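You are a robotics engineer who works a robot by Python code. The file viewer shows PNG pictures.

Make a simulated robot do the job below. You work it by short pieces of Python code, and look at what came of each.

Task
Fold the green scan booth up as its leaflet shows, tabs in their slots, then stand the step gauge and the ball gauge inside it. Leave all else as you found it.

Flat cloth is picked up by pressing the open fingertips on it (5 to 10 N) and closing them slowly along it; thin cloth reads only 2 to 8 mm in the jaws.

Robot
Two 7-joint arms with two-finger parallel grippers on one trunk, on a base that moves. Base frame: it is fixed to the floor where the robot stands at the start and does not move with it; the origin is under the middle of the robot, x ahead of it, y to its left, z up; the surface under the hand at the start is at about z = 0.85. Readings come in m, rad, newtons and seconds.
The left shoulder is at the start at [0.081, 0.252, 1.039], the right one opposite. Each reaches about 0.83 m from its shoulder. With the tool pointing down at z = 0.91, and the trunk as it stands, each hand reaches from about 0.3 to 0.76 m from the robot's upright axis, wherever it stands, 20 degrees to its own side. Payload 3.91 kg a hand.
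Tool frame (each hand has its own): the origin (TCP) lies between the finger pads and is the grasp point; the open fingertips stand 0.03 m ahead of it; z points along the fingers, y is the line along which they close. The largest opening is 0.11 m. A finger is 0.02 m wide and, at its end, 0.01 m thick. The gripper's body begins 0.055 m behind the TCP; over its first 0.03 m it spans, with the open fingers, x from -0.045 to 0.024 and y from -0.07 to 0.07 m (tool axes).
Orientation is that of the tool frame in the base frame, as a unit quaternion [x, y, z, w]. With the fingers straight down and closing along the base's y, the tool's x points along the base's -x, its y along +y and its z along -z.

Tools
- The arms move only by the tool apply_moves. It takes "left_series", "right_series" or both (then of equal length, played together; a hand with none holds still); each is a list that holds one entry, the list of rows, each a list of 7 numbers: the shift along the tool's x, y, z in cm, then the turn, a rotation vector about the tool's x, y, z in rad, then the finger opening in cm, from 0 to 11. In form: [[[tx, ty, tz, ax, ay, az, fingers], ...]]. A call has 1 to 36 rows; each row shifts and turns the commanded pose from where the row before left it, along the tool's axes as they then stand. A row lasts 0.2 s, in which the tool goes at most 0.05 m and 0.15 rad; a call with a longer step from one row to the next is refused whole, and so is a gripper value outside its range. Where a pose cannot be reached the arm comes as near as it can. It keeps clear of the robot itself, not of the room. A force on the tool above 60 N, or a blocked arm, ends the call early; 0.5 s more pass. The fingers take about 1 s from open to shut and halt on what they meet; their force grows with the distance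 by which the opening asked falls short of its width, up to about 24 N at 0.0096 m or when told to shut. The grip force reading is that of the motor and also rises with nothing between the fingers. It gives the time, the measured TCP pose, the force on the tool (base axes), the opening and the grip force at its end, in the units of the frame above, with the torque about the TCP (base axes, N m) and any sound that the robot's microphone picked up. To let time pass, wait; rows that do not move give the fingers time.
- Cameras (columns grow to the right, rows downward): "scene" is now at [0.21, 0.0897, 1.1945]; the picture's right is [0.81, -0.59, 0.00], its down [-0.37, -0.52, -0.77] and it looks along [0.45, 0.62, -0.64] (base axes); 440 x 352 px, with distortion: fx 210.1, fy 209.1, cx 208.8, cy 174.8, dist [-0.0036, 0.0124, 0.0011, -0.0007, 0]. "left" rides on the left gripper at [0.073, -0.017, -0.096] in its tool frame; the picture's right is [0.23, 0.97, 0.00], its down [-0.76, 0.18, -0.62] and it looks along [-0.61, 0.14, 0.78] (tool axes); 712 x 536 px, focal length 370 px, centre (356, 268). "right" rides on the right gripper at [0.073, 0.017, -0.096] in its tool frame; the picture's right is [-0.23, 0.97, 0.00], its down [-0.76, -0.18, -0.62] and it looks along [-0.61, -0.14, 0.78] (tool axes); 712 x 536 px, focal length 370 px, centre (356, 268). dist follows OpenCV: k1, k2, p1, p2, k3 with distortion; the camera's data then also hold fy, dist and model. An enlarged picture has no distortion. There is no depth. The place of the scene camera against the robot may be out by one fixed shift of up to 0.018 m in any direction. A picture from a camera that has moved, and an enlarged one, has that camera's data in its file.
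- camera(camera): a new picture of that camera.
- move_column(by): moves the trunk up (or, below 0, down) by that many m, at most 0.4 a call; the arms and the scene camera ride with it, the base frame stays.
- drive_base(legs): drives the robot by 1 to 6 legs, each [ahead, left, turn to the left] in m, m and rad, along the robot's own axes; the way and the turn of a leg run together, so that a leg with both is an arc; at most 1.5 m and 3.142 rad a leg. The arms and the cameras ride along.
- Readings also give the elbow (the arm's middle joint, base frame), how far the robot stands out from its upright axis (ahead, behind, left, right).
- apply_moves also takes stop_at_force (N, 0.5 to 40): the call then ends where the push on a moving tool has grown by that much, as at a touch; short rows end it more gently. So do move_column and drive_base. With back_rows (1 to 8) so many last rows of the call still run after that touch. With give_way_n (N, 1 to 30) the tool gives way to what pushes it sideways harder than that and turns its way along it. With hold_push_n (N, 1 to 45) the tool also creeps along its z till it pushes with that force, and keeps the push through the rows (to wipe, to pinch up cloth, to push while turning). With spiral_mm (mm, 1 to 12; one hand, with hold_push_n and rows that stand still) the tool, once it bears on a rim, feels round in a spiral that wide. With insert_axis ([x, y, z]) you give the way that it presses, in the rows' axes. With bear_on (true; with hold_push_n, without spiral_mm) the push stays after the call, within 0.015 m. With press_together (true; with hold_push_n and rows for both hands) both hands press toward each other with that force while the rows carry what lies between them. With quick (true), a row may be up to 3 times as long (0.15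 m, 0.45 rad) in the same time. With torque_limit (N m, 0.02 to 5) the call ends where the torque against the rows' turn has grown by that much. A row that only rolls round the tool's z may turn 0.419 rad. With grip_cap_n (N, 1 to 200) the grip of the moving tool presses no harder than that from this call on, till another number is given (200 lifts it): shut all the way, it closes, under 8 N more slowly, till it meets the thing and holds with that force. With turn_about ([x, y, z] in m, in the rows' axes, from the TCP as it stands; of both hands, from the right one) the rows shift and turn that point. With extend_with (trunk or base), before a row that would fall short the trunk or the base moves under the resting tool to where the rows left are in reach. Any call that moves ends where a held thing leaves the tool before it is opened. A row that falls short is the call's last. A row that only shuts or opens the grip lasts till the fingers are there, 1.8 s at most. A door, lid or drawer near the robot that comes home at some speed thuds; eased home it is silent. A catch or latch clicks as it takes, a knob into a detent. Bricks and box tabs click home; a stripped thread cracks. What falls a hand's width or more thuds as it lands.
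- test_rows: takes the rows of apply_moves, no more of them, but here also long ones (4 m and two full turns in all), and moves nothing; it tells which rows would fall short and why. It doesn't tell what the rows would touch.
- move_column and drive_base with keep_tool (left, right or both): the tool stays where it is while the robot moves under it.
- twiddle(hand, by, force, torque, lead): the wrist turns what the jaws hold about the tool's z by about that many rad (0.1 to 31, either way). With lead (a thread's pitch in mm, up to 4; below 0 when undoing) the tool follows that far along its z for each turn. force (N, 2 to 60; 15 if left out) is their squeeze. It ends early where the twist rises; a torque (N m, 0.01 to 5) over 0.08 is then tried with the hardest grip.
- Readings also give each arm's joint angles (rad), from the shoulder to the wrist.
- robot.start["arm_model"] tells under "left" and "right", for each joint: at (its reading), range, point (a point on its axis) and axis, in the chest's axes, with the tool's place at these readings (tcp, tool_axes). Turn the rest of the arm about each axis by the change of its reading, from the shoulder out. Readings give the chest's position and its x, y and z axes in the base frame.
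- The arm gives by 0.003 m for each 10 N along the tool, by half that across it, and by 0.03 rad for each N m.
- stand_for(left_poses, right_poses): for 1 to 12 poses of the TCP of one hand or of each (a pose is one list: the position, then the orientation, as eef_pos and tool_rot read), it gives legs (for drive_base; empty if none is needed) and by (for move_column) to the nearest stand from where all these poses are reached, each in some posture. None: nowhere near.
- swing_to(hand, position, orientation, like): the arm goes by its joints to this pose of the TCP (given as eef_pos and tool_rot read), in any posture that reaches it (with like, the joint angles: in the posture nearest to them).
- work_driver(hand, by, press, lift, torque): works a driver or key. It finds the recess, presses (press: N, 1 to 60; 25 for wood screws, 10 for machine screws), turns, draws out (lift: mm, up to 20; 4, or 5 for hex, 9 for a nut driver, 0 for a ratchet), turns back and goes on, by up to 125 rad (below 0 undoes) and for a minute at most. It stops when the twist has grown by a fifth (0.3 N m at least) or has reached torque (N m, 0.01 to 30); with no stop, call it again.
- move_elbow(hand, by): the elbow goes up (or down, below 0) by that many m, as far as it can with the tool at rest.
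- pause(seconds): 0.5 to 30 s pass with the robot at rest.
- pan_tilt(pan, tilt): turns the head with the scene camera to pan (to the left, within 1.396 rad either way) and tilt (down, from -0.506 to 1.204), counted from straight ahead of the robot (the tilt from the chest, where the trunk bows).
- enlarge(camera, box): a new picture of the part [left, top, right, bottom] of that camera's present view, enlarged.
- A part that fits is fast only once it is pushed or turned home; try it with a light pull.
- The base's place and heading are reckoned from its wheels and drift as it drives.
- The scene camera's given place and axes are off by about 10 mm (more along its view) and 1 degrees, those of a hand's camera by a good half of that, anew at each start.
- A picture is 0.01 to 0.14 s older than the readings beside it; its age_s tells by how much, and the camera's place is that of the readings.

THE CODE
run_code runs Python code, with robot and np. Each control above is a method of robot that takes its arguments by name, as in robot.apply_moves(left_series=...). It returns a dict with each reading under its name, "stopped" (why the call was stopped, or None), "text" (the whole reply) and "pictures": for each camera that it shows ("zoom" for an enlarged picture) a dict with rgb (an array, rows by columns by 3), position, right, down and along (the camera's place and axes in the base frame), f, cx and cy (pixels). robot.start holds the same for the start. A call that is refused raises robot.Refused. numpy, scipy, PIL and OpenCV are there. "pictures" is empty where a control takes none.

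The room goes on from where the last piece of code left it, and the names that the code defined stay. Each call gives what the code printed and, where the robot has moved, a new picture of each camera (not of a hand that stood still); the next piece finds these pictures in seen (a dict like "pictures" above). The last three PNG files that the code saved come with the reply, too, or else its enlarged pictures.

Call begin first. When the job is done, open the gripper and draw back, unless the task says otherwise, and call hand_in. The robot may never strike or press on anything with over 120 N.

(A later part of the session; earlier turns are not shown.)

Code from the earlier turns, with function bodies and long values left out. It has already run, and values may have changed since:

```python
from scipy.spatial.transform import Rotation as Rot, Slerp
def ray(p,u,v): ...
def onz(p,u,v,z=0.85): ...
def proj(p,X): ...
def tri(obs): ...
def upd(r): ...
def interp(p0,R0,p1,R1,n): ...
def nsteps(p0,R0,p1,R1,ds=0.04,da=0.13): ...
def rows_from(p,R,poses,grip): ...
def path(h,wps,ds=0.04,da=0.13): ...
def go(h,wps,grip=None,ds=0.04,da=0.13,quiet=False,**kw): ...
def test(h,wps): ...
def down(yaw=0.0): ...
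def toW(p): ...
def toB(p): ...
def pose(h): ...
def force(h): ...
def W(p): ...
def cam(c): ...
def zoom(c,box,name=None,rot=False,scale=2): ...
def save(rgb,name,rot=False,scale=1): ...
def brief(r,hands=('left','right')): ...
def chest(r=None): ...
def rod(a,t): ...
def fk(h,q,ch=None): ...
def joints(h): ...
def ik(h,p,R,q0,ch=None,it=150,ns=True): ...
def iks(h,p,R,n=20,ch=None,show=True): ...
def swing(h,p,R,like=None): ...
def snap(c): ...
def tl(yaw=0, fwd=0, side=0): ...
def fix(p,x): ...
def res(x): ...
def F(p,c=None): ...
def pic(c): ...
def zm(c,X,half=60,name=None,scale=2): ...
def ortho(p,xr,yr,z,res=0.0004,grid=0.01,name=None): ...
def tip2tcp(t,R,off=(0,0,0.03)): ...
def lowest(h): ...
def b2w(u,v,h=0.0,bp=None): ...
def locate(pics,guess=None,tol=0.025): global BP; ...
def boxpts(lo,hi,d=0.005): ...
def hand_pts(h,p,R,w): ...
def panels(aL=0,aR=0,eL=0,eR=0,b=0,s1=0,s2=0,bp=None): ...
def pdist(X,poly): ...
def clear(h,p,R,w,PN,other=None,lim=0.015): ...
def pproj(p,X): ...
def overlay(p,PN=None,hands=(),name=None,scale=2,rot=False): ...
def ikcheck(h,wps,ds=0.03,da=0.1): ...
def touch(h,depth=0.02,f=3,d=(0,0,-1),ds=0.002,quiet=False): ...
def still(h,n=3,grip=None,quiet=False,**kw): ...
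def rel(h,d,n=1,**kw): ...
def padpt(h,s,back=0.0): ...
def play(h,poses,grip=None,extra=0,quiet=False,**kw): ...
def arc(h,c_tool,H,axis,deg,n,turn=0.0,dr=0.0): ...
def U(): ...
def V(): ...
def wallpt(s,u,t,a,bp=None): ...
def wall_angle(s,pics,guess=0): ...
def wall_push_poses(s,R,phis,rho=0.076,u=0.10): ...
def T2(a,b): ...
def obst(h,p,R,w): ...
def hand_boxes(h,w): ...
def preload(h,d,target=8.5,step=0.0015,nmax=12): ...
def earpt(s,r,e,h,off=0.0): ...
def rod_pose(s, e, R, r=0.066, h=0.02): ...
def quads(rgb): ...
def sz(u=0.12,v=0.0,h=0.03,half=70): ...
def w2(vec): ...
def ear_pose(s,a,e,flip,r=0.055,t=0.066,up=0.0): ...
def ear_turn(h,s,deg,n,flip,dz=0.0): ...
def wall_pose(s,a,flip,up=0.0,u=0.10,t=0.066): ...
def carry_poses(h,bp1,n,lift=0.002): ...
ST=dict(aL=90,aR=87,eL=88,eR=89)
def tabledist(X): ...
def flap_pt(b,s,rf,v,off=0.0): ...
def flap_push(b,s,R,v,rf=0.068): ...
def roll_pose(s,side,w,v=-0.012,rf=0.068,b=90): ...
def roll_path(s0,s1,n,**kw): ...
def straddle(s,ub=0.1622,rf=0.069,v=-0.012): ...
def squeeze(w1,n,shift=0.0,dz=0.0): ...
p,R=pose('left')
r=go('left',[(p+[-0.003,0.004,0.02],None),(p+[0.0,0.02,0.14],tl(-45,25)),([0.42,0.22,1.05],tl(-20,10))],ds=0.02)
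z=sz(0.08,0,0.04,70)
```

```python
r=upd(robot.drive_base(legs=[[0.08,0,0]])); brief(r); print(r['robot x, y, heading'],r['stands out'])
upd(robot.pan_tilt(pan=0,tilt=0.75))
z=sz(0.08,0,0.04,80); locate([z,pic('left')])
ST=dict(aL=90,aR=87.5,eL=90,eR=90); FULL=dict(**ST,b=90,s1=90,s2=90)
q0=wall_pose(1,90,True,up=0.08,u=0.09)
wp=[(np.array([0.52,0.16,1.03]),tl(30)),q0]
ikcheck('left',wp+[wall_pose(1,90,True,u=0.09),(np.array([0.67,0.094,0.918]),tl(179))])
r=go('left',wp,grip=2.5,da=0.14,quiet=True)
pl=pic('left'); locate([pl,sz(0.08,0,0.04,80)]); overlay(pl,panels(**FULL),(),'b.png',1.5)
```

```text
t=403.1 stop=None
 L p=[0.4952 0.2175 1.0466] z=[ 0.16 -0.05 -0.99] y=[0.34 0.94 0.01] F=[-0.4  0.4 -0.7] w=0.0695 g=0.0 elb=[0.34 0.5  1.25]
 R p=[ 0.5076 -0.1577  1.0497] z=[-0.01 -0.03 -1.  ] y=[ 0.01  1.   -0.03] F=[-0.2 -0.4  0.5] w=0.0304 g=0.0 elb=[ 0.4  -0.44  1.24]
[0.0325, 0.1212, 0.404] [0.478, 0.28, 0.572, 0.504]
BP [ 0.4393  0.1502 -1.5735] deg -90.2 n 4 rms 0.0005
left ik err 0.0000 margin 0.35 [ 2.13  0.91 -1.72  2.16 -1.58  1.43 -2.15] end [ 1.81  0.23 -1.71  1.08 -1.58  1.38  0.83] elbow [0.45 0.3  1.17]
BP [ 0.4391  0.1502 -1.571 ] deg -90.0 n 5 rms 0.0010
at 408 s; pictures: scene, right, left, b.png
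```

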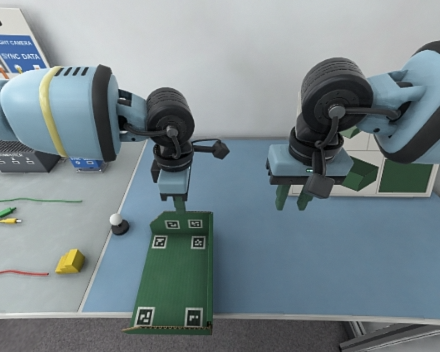

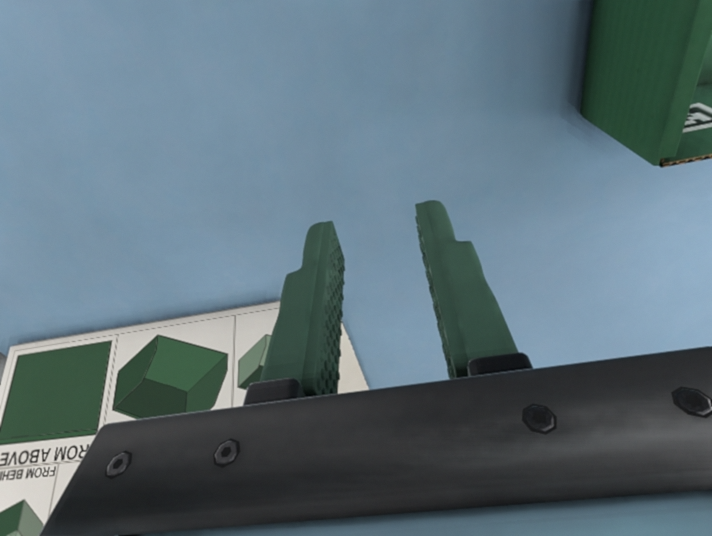

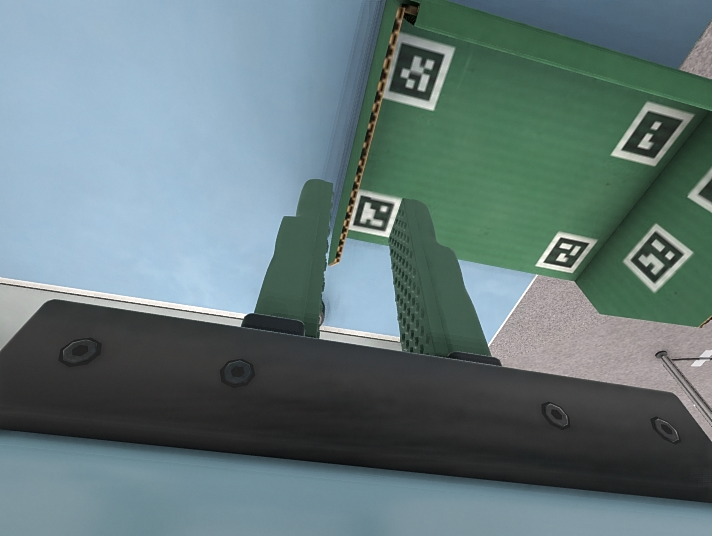

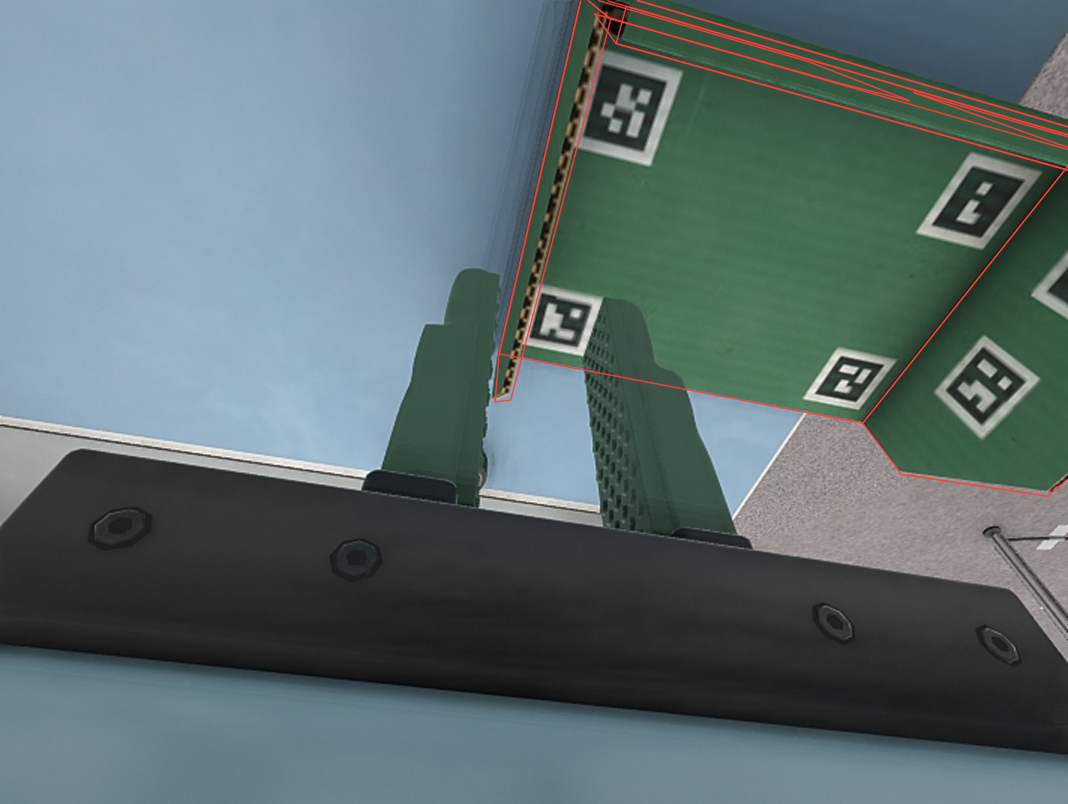

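```python
r=go('right',[([0.49,-0.27,1.08],tl(0,5))],quiet=True)
r=go('left',[wall_pose(1,89.5,True,u=0.09)],ds=0.02,quiet=True); still('left',1,quiet=True)
r=still('left',5,grip=0.15)
tgt=[0.574,-0.0125,0.0]
r=play('left',carry_poses('left',tgt,32,lift=0.0015),extra=2)
r=still('left',5,grip=2.5)
p,R=pose('left'); r=go('left',[(p+[0,0,0.085],None),([0.58,0.18,1.04],tl(90,5)),([0.52,0.25,1.04],tl(0,5))],ds=0.025,da=0.14,quiet=True)
BP=np.array(tgt); z=sz(0.08,0,0.04,60); locate([z]); overlay(z,panels(**FULL),(),'a.png',2)
```

```text
t=413.0 stop=None
 L p=[0.5477 0.0613 0.918 ] z=[-0.  0. -1.] y=[-1. -0.  0.] F=[-0.6  0.1 -0.2] w=0.0025 g=24.0 elb=[0.45 0.34 1.2 ]
  >> heard: click, click
t=420.3 stop=None
 L p=[0.6614 0.0953 0.918 ] z=[ 0. -0. -1.] y=[-0. -1.  0.] F=[ 0.2 -0.8  1.1] w=0.0025 g=23.9 elb=[0.45 0.31 1.19]
 R p=[ 0.4884 -0.2695  1.0796] z=[ 0.09  0.   -1.  ] y=[0.01 1.   0.  ] F=[ 0.8  0.1 -0.4] w=0.0304 g=0.0 elb=[ 0.31 -0.53  1.23]
t=421.7 stop=None
 L p=[0.661  0.0946 0.9168] z=[ 0. -0. -1.] y=[-0. -1.  0.] F=[-0.6  0.2  0.9] w=0.0253 g=0.1 elb=[0.45 0.31 1.19]
BP [ 0.5727 -0.0114 -0.0015] deg -0.1 n 3 rms 0.0008
at 428 s; pictures: scene, right, left, a.png
```

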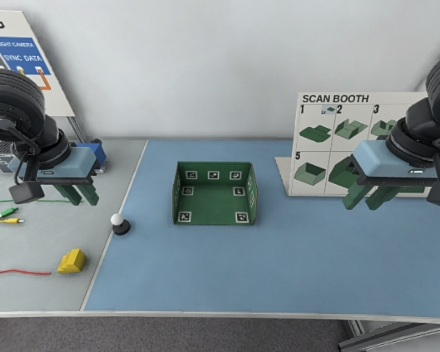

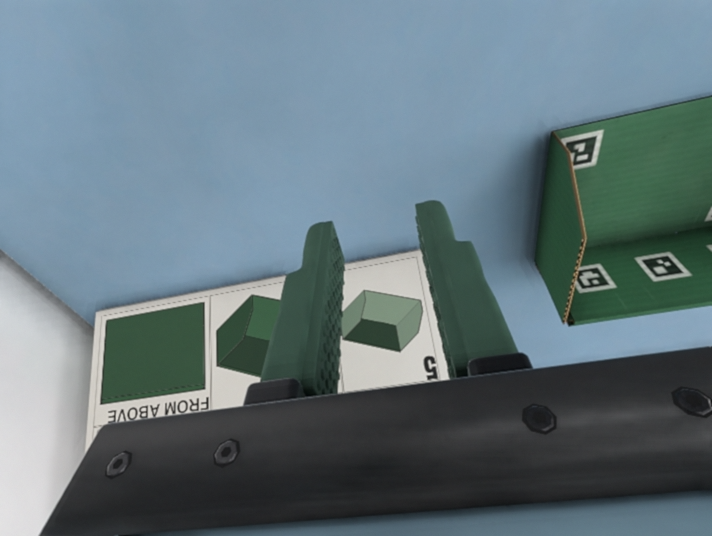

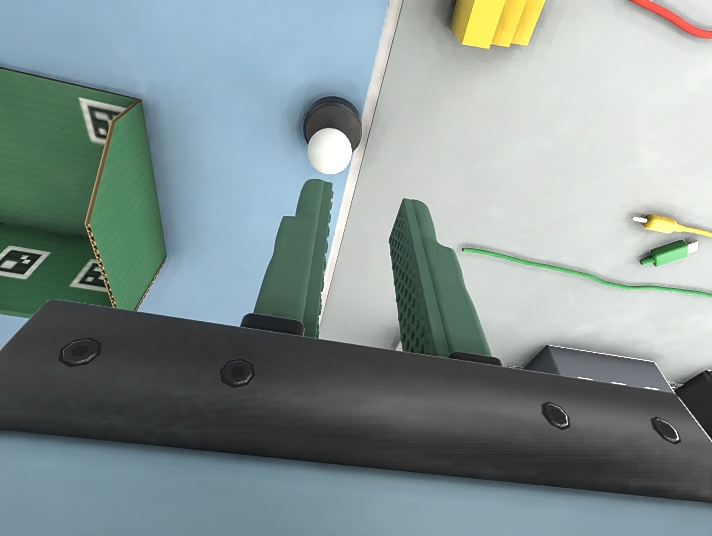

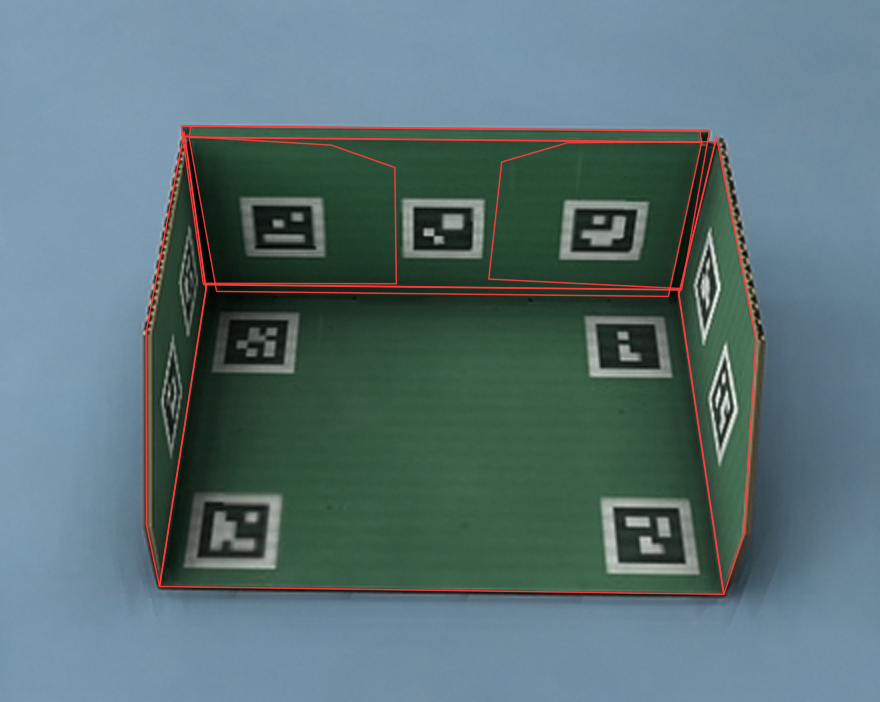

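```python
Rv=tl(-13,36); pv=np.array([0.605,0.004,0.925])
print(clear('left',pv,Rv,0.11,panels(**FULL),None,0.04)); ikcheck('left',[(pv,Rv)])
r=go('left',[([0.52,0.10,1.03],tl(-10,25)),([0.55,0.004,0.98],Rv),(pv,Rv)],grip=11,ds=0.03)
def tabs(n1='a.png',n2='b.png'):
    a=zm('left',b2w(0.151,0.057,0.0),60); b=zm('left',b2w(0.151,-0.057,0.0),60)
    save(np.hstack([b['rgb'],a['rgb']]),n1,True,1.0); return a,b
TA0=tabs()
```

```text
{'f+:wL': 18}
left ik err 0.0000 margin 0.46 [ 2.06  0.83 -1.7   2.06 -1.68  1.42 -1.96] end [ 1.84  0.29 -1.82  1.78 -2.36  1.19 -1.65] elbow [0.45 0.32 1.16]
t=430.8 stop=None
 L p=[0.6051 0.0037 0.9239] z=[ 0.57 -0.13 -0.81] y=[ 0.22  0.97 -0.  ] F=[0.7 1.2 0.2] w=0.1099 g=0.0 elb=[0.45 0.32 1.17]
 R p=[ 0.4885 -0.2693  1.0796] z=[ 0.09  0.   -1.  ] y=[0.01 1.   0.  ] F=[-0.5  0.  -0.1] w=0.0304 g=0.1 elb=[ 0.31 -0.53  1.23]
at 431 s; pictures: scene, left, a.png
```

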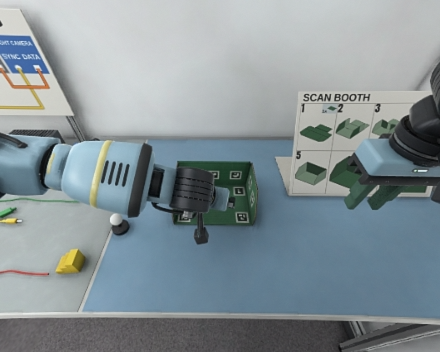

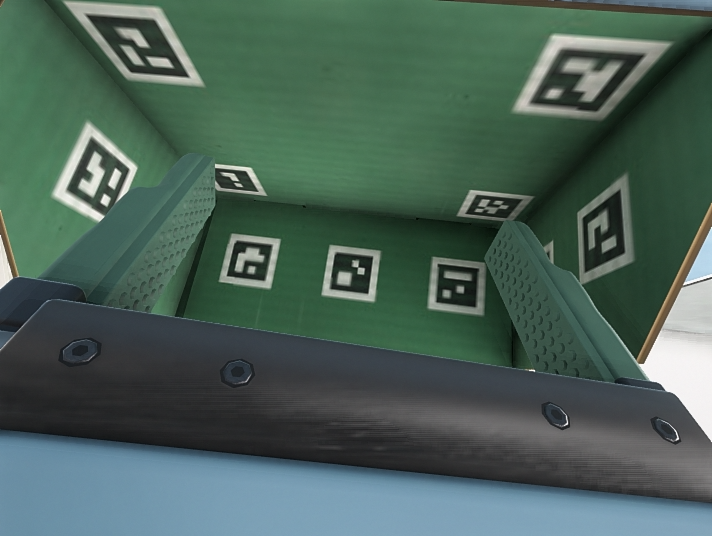

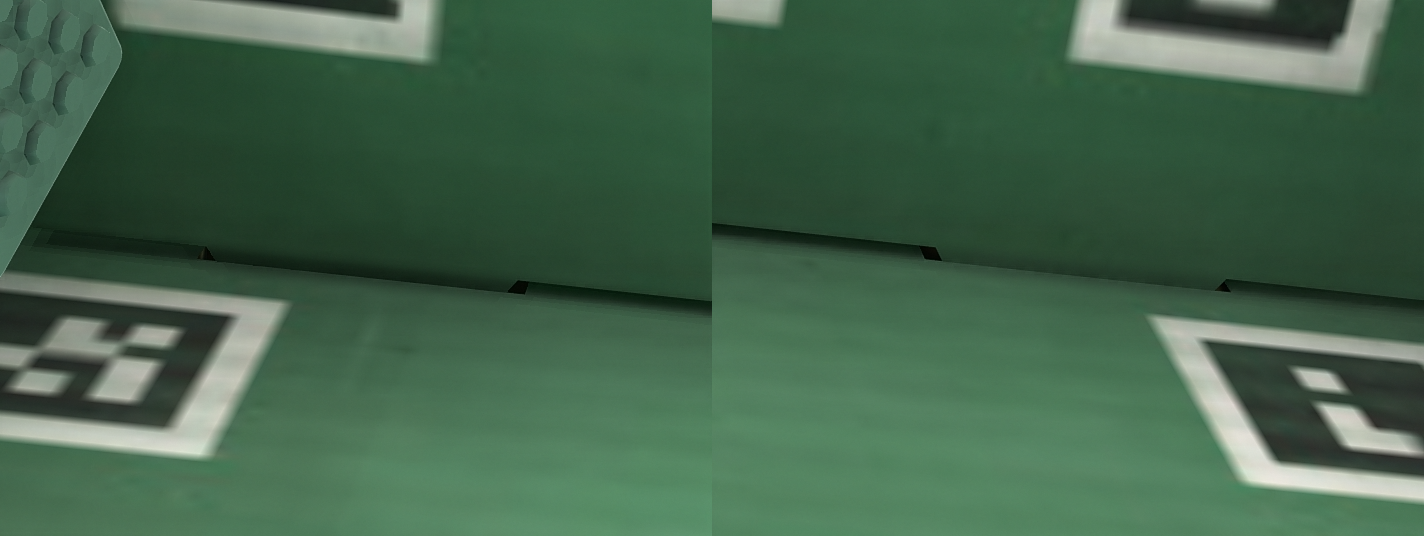

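```python
Rs=Rot.from_euler('y',-np.radians(14))*tl(65,0)
ts=b2w(0.1495,-0.025,0.0965); ps_=tip2tcp(ts,Rs)
L=(*pose('left'),0.11)
print(clear('right',ps_+[0,0,0.004],Rs,0,panels(**FULL),L,0.03),obst('right',ps_,Rs,0)); ikcheck('right',[(ps_+[0,-0.03,0.06],Rs),(ps_,Rs)])
r=go('right',[([0.60,-0.16,1.06],tl(40,8)),(ps_+[0,0,0.04],Rs),(ps_+[0,0,0.010],Rs)],grip=0,ds=0.025,grip_cap_n=200)
r=touch('right',f=3,ds=0.0015)
p,R=pose('right'); print('tip',p+R.apply([0,0,0.03]),ts)
z=zm('scene',ts,25,'b.png',2)
```

```text
{'f+:eR': 18, 'f+:back': 9, 'f+:spine': 7, 'f+:flap': 7, 'f-:eR': 16, 'f-:back': 8, 'f-:spine': 7, 'f-:flap': 7, 'hands': 47} {'ball': 247, 'step': 349, 'leaflet': 121}
right ik err 0.1078 margin 0.01 [ 2.11  0.36 -1.72  1.37 -1.59  1.41 -2.99] end [ 2.01  0.11 -1.83  1.04 -1.58  1.25 -2.99] elbow [ 0.46 -0.26  1.21]
t=433.5 stop=None
 L p=[0.6054 0.0039 0.9244] z=[ 0.57 -0.13 -0.81] y=[ 0.22  0.97 -0.  ] F=[ 1.   0.1 -0.3] w=0.1099 g=0.0 elb=[0.45 0.32 1.17]
 R p=[ 0.6552 -0.0972  1.0386] z=[ 0.17  0.03 -0.98] y=[-0.78  0.61 -0.12] F=[0.  0.6 0.3] w=0.0 g=16.9 elb=[ 0.44 -0.35  1.23]
  >> right hand out of reach, approached as far as the arm can: row 11 (row 11: joint 7 at its end (1 is at the shoulder); short by 0.013 m and 0.035 rad)
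t=436.6 stop=None
 R p=[ 0.655  -0.0979  1.019 ] z=[ 0.17  0.04 -0.98] y=[-0.78  0.61 -0.12] F=[-0.8 -0.1 -1.1] w=0.0 g=17.3 elb=[ 0.44 -0.36  1.22]
 lowest [ 0.6479 -0.0999  0.9872]
tip [ 0.6601 -0.0968  0.9895] [ 0.7221 -0.0366  0.9482]
at 437 s; pictures: scene, right, b.png
```

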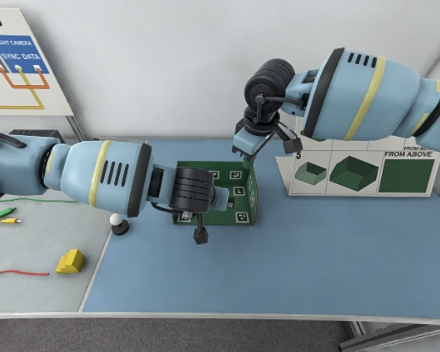

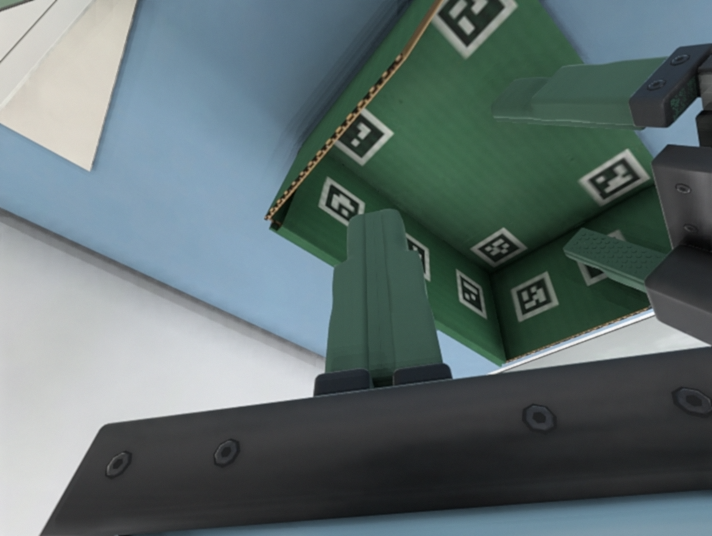

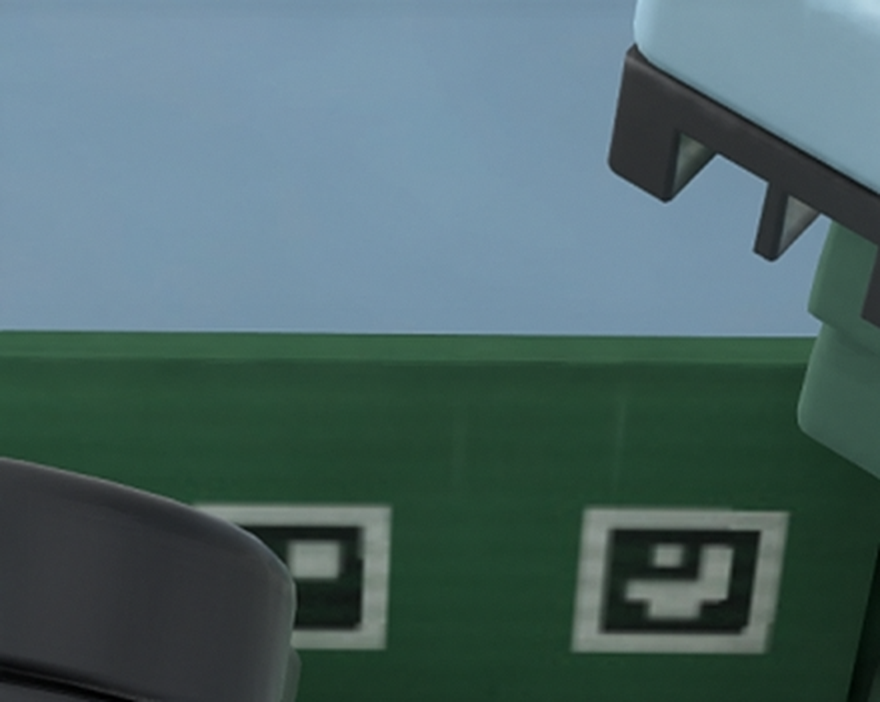

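```python
Rs=Rot.from_euler('y',-np.radians(14))*tl(22,0)
ts=b2w(0.1495,-0.045,0.0965); ps_=tip2tcp(ts,Rs)
print(clear('right',ps_+[0,0,0.004],Rs,0,panels(**FULL),L,0.03),obst('right',ps_,Rs,0)); ikcheck('right',[(ps_+[0,0,0.04],Rs),(ps_,Rs)])
t=test('right',[(ps_+[0,0,0.04],Rs),(ps_-[0,0,0.005],Rs)])
if 'every row' in t['text']:
    r=go('right',[(ps_+[0,0,0.04],Rs),(ps_+[0,0,0.010],Rs)],ds=0.02)
    r=touch('right',f=3,ds=0.0015)
    p,R=pose('right'); print('tip',p+R.apply([0,0,0.03]),ts)
    z=zm('right',ts,90); save(z['rgb'],'b.png',True,1.2)
```

```text
{'f+:eR': 13, 'f+:back': 8, 'f+:spine': 7, 'f+:flap': 7, 'f-:eR': 12, 'f-:back': 8, 'f-:spine': 7, 'f-:flap': 7, 'hands': 32} {'ball': 265, 'step': 366, 'leaflet': 125}
right ik err 0.0000 margin 0.07 [ 2.03  0.37 -1.68  1.4  -1.61  1.39 -2.93] end [ 1.96  0.17 -1.72  1.09 -1.68  1.31 -2.58] elbow [ 0.46 -0.28  1.2 ]
every row is in reach
t=438.5 stop=None
 L p=[0.6043 0.0038 0.9233] z=[ 0.57 -0.13 -0.81] y=[ 0.22  0.97 -0.  ] F=[-0.7 -0.2 -0.4] w=0.1099 g=0.1 elb=[0.45 0.32 1.17]
 R p=[ 0.7158 -0.0572  0.9878] z=[ 0.25 -0.   -0.97] y=[-0.37  0.93 -0.1 ] F=[-0.1  0.3  0.5] w=0.0 g=17.4 elb=[ 0.46 -0.28  1.19]
t=441.2 stop=stopped in row 11 (right hand): the force on the tool changed by as much as was asked; the commanded pose now lies on the row's line, as far along as the tool got
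 R p=[ 0.7147 -0.0569  0.9763] z=[ 0.25 -0.   -0.97] y=[-0.37  0.93 -0.1 ] F=[0.3 0.1 0.4] w=0.0 g=17.5 elb=[ 0.46 -0.28  1.19]
  >> stopped in row 11 (right hand): the force on the tool changed by as much as was asked; the commanded pose now lies on the row's line, as far along as the tool got
 lowest [ 0.7102 -0.0533  0.9442]
tip [ 0.7221 -0.0569  0.9472] [ 0.7221 -0.0566  0.9482]
at 441 s; pictures: scene, right, b.png
```

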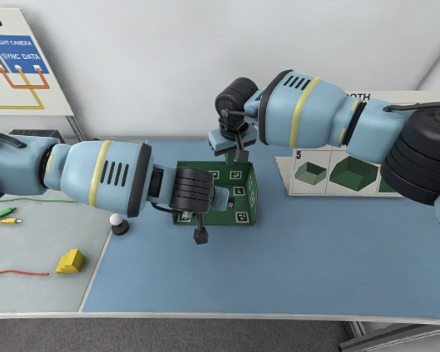

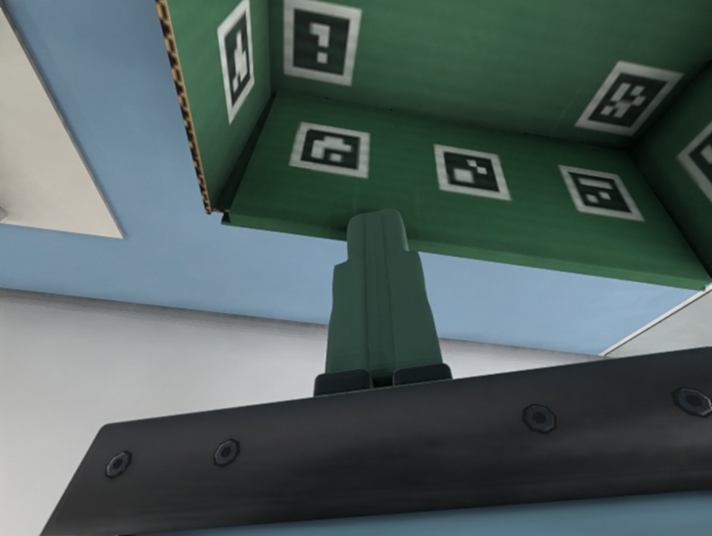

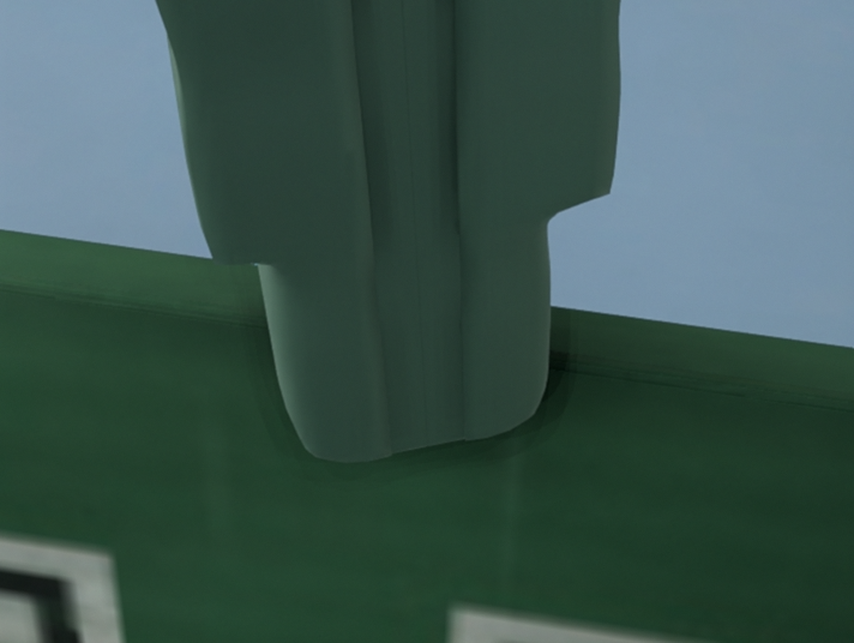

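```python
TA0=tabs()
for k in range(6):
    r=rel('right',[0,0,-0.0013],1,extra=2,quiet=True); print(pose('right')[0],force('right').round(1),[l for l in r['text'].split('\n') if 'heard' in l])
    if force('right')[2]>17: break
TA1=tabs()
r=rel('right',[0,0,0.012],4,extra=3)
TA2=tabs()
save(np.vstack([np.hstack([b['rgb'],a['rgb']])[170:370] for a,b in (TA2,TA1,TA0)]),'a.png',True,1.0)
```

```text
[ 0.7147 -0.0569  0.9762] [-0.5 -0.2  3. ] []
[ 0.7147 -0.0569  0.976 ] [ 0.3 -0.6  5.7] []
[ 0.7147 -0.0569  0.976 ] [-1.1 -1.7  7.9] []
[ 0.7148 -0.0569  0.9759] [-1.4 -0.7 10.1] []
[ 0.7143 -0.057   0.9758] [-0.2  0.4 11.2] []
[ 0.7142 -0.0569  0.9755] [-0.2 -1.1 12. ] []
t=446.8 stop=None
 L p=[0.6051 0.0042 0.9247] z=[ 0.57 -0.13 -0.81] y=[ 0.22  0.97 -0.  ] F=[-0.4 -0.6 -0.2] w=0.1099 g=0.1 elb=[0.45 0.32 1.17]
 R p=[ 0.7159 -0.0591  0.9796] z=[ 0.25 -0.   -0.97] y=[-0.37  0.93 -0.09] F=[-0.7 -0.   1. ] w=0.0 g=17.6 elb=[ 0.46 -0.28  1.19]
at 447 s; pictures: scene, right, a.png
```

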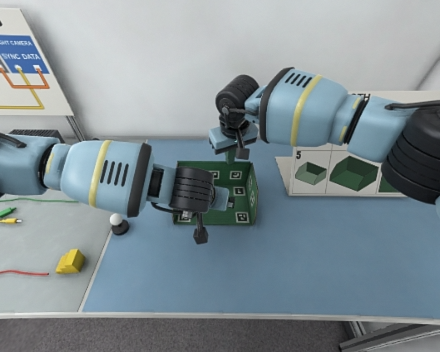

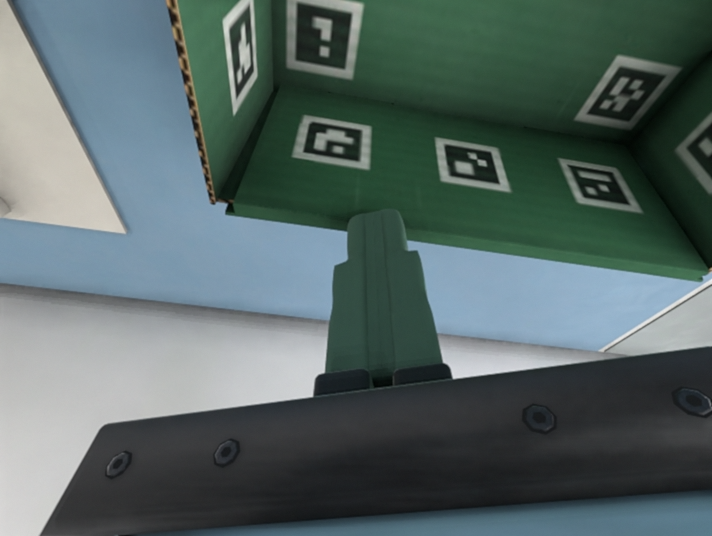

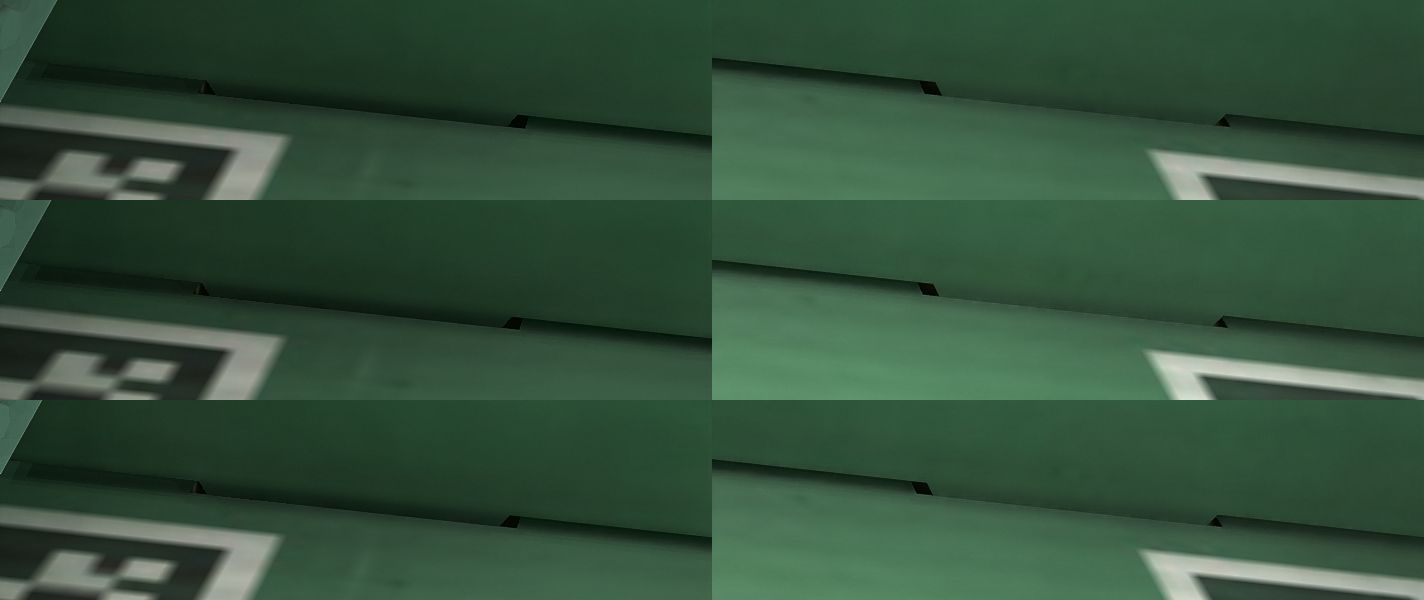

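```python
def heard(r): return [l for l in r['text'].split('\n') if 'heard' in l]
r=touch('right',f=3,ds=0.0015,quiet=True); print(heard(r))
for k in range(9):
    r=rel('right',[0,0,-0.0018],1,extra=2,quiet=True); print(pose('right')[0],force('right').round(1),heard(r))
    if force('right')[2]>19: break
TA1=tabs()
r=rel('right',[0,0,0.025],6,extra=3)
TA2=tabs()
save(np.vstack([np.hstack([b['rgb'],a['rgb']])[170:370] for a,b in (TA2,TA1,TA0)]),'a.png',True,1.0)
```

```text
[]
[ 0.7151 -0.0587  0.976 ] [-0.5 -0.7  4.1] []
[ 0.7152 -0.0587  0.9759] [ 0.3 -1.2  5.9] []
[ 0.715  -0.0586  0.9758] [ 0.2 -2.7  9.7] []
[ 0.7157 -0.0577  0.9743] [-0.9 -2.8 13.3] []
[ 0.7153 -0.0576  0.9741] [-1.9 -4.1 14.2] []
[ 0.7151 -0.0583  0.9746] [-0.6 -4.  15.8] []
[ 0.7149 -0.0583  0.9742] [ 0. -3. 18.] []
[ 0.7146 -0.058   0.9734] [-1.6 -3.9 20.5] []
t=456.7 stop=None
 L p=[0.6057 0.0036 0.9241] z=[ 0.57 -0.13 -0.81] y=[ 0.22  0.97 -0.  ] F=[-0.   1.2 -0.6] w=0.1099 g=0.0 elb=[0.45 0.32 1.17]
 R p=[ 0.7159 -0.057   0.9858] z=[ 0.24 -0.   -0.97] y=[-0.36  0.93 -0.09] F=[0.6 0.1 0.6] w=0.0 g=17.1 elb=[ 0.46 -0.28  1.19]
at 457 s; pictures: scene, right, a.png
```

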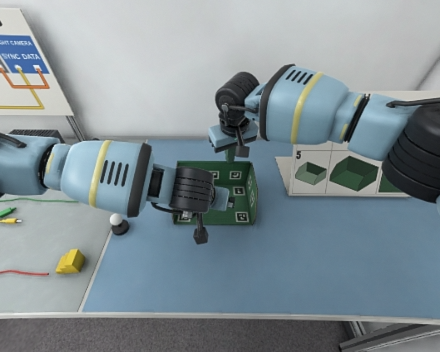

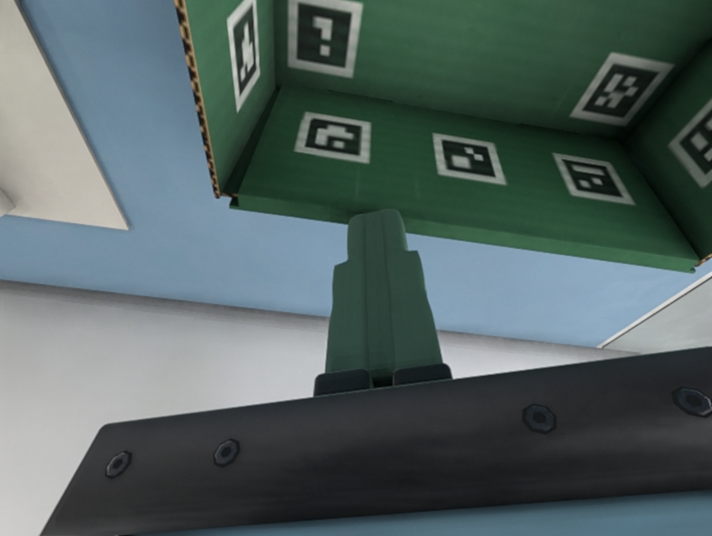

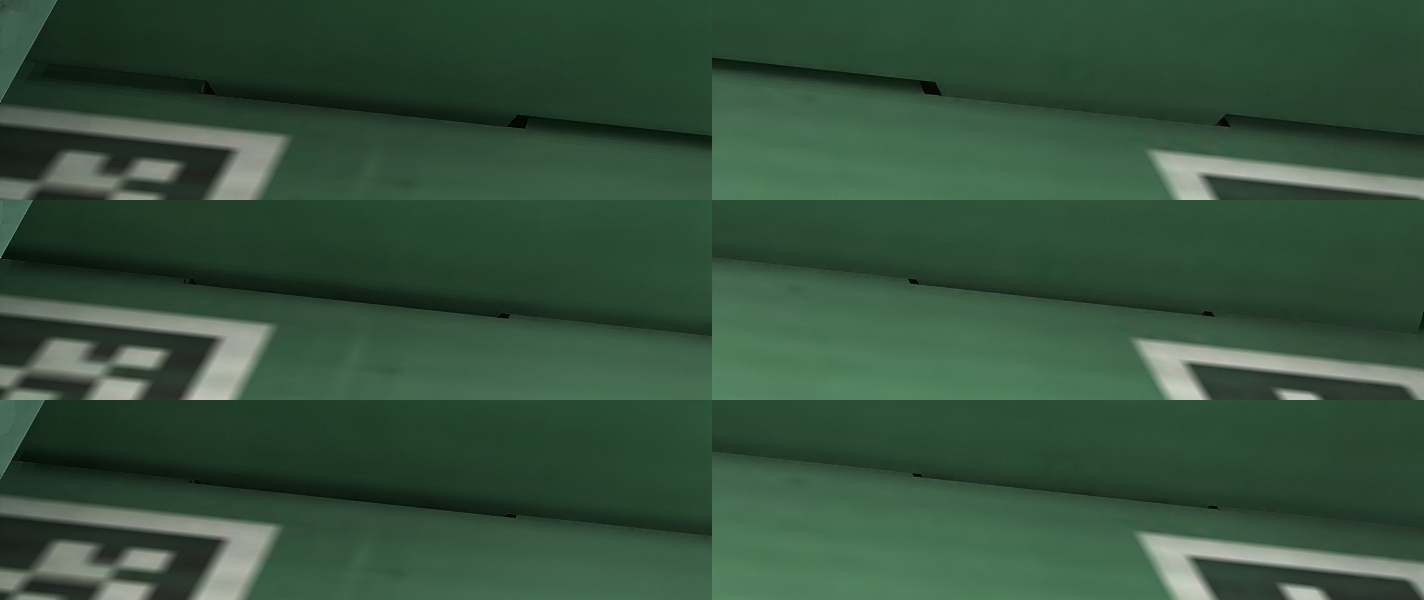

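```python
r=go('right',[(pose('right')[0]+[-0.01,-0.01,0.04],None),([0.60,-0.16,1.07],tl(10,8)),([0.48,-0.27,1.09],tl(0,5))],grip=11,quiet=True)
r=go('left',[([0.55,0.004,0.98],Rv),([0.52,0.10,1.02],tl(-10,25)),([0.44,0.22,1.0],tl(0,12))],quiet=True)
g1=pic('left'); save(g1['rgb'],'a.png',False,1.5)
r=go('left',[([0.50,0.20,1.0],tl(80,12))],quiet=True,da=0.14)
g2=pic('left'); save(g2['rgb'],'b.png',False,1.5)
z=sz(0.08,0,0.04,60); locate([z]); overlay(z,panels(**FULL),(),'c.png',2)
```

```text
BP [ 0.5733 -0.0112  0.0014] deg 0.1 n 3 rms 0.0008
at 465 s; pictures: scene, right, left, a.png, b.png, c.png
```

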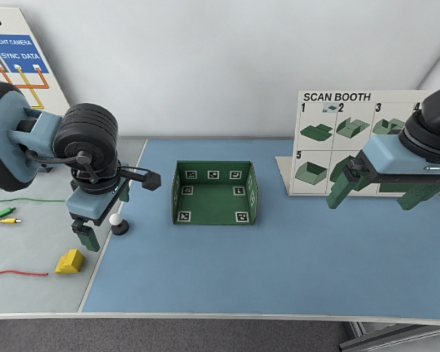

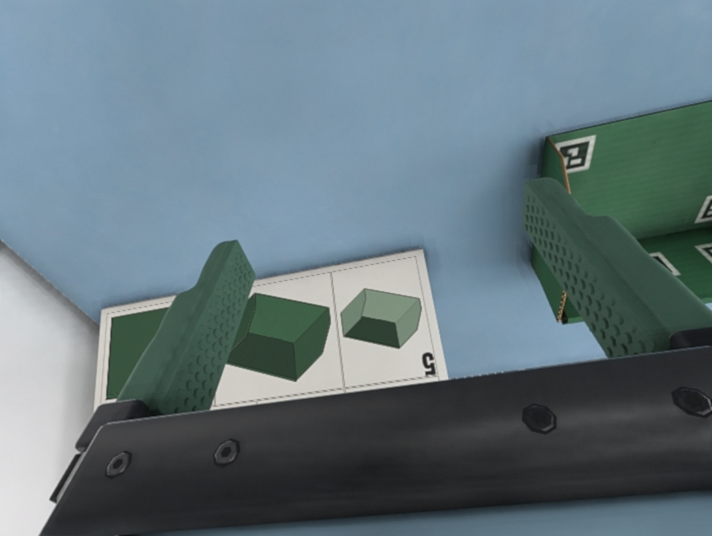

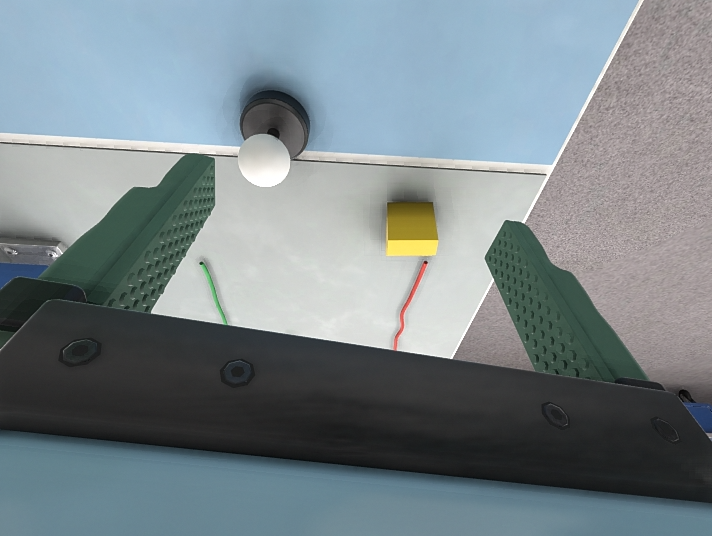

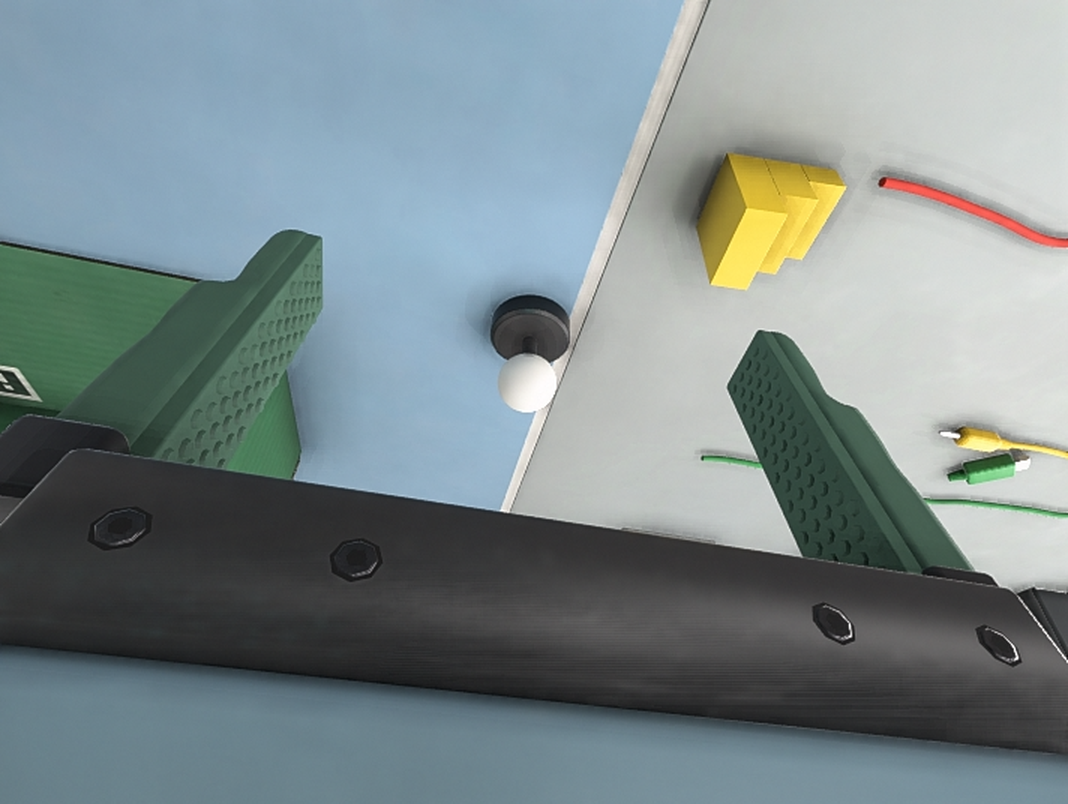

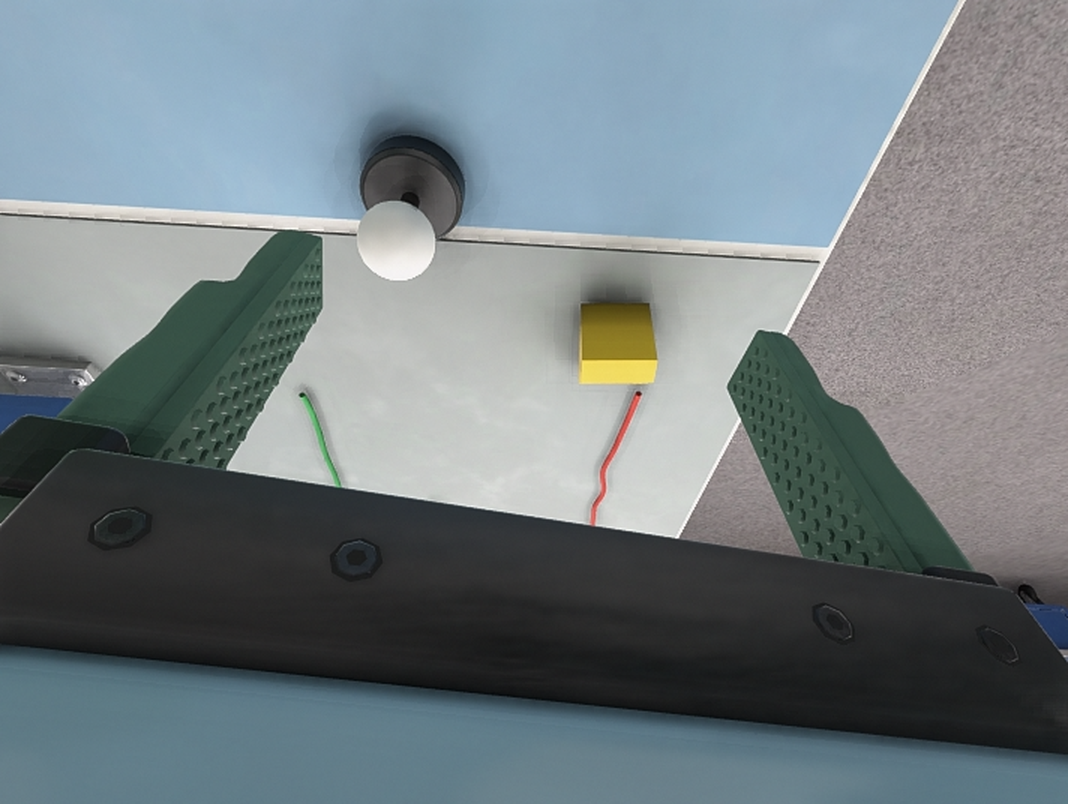

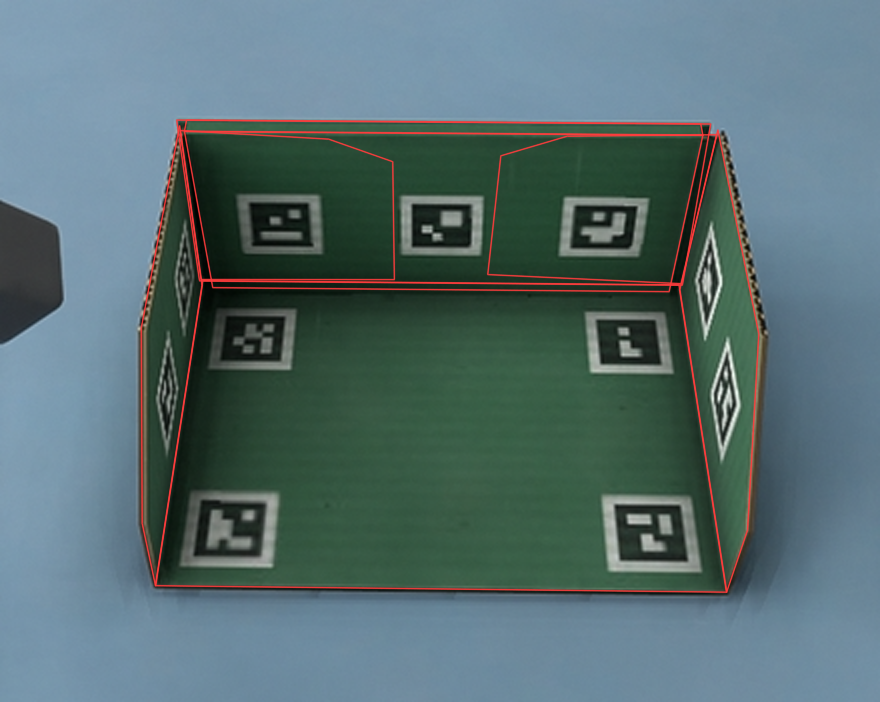

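```python
def T2(a,b):
    X,e=tri([(g1,a[0]/1.5,a[1]/1.5),(g2,b[0]/1.5,b[1]/1.5)]); return X.round(4),e
P={}
for n,a,b in [('top near R',(747,208),(657,360)),('top near L',(787,212),(653,383)),('top far R',(711,285),(581,359)),('top far L',(747,289),(581,383)),('bot near R',(728,154),(650,304)),('bot far R',(697,224),(581,304)),('ball',(527,383),(396,241))]:
    P[n]=T2(a,b); print(n,*P[n])
print('low near L top',onz(g1,846/1.5,186/1.5,0.862),'bottom',onz(g1,836/1.5,169/1.5,0.85))
print('red end',T2((882,182),(638,394)))
print('ball r',39/1.5/g2['f']*np.linalg.norm(P['ball'][0]-g2['position']))
for z_ in (0.860,):
    print([onz(g2,u/1.5,v/1.5,z_).round(4) for u,v in ((361,190),(464,196),(412,148))],[onz(g1,u/1.5,v/1.5,z_).round(4) for u,v in ((491,332),(569,338),(530,308))])
print(onz(g2,412/1.5,135/1.5,0.8505))
```

```text
top near R [0.4431 0.2957 0.8881] [array([-0.8, -1.3]), array([-0.6,  1. ])]
top near L [0.4414 0.3113 0.8881] [array([-0.2, -0.4]), array([-0.2,  0.3])]
top far R [0.4795 0.2993 0.8875] [array([-1. , -1.6]), array([-0.8,  1.5])]
top far L [0.4774 0.3149 0.8884] [array([-0.5, -0.8]), array([-0.4,  0.7])]
bot near R [0.4429 0.2954 0.8474] [array([-0.9, -1.4]), array([-0.8,  1.2])]
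bot far R [0.4784 0.2993 0.8453] [array([-0.2, -0.3]), array([-0.2,  0.3])]
ball [0.5598 0.2369 0.89  ] [array([-0.7, -1.1]), array([-0.7,  1.5])]
low near L top [0.4381 0.3428 0.862 ] bottom [0.4375 0.3418 0.85  ]
red end (array([0.4365, 0.3616, 0.8524]), [array([-0.5, -0.8]), array([-0.3,  0.6])])
ball r 0.016490909670812372
[array([0.5796, 0.2325, 0.86  ]), array([0.5359, 0.2322, 0.86  ]), array([0.5556, 0.2129, 0.86  ])] [array([0.5591, 0.2156, 0.86  ]), array([0.5523, 0.2576, 0.86  ]), array([0.5369, 0.2324, 0.86  ])]
[0.5573 0.2123 0.8505]
at 465 s; pictures: none, as the robot has not moved
```

```python
Rg=tl(96,-13); tg=np.array([0.4593,0.3118,0.8575]); pg=tip2tcp(tg,Rg)
Rp=tl(90,-13); 
tp=b2w(0.075,-0.047,0.0); tp[2]=0.8575+0.002; pp=tip2tcp(tp,Rp)
ikcheck('left',[(pg+[0,0,0.08],Rg),(pg,Rg),(pg+[0,0,0.13],Rg),(pp+[0,0,0.13],Rp),(pp,Rp)])
print(clear('left',pp,Rp,0.06,panels(**FULL),None,0.03))
r=go('left',[(pg+[0,0,0.09],Rg),(pg+[0,0,0.045],Rg)],grip=6.2,ds=0.025,quiet=True)
a=pic('left'); save(a['rgb'],'a.png',True,1.2)
r=go('left',[(pg,Rg)],ds=0.005,stop_at_force=4); print(lowest('left'))
```

```text
left ik err 0.0000 margin 0.32 [ 1.79  1.34 -1.36  2.19 -1.43  1.46 -0.63] end [ 1.76 -0.   -1.65  0.95 -1.54  1.22 -0.64] elbow [0.45 0.22 1.13]
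{'f+:base': 6, 'f+:table': 8, 'f-:base': 6, 'f-:spine': 30, 'f-:flap': 30, 'f-:table': 8, 'body:eR': 23, 'body:back': 25, 'body:spine': 18, 'body:flap': 18}
t=469.6 stop=None
 L p=[0.4578 0.3196 0.8866] z=[ 0.03 -0.22 -0.97] y=[-0.99 -0.11 -0.  ] F=[ 0.1 -1.3 -0.3] w=0.062 g=0.1 elb=[0.24 0.57 1.17]
 R p=[ 0.4812 -0.2707  1.0896] z=[ 0.09  0.   -1.  ] y=[0. 1. 0.] F=[ 0.7 -0.2 -0.1] w=0.1098 g=0.0 elb=[ 0.3  -0.53  1.24]
[0.4188 0.3181 0.855 ]
at 470 s; pictures: scene, left, a.png
```

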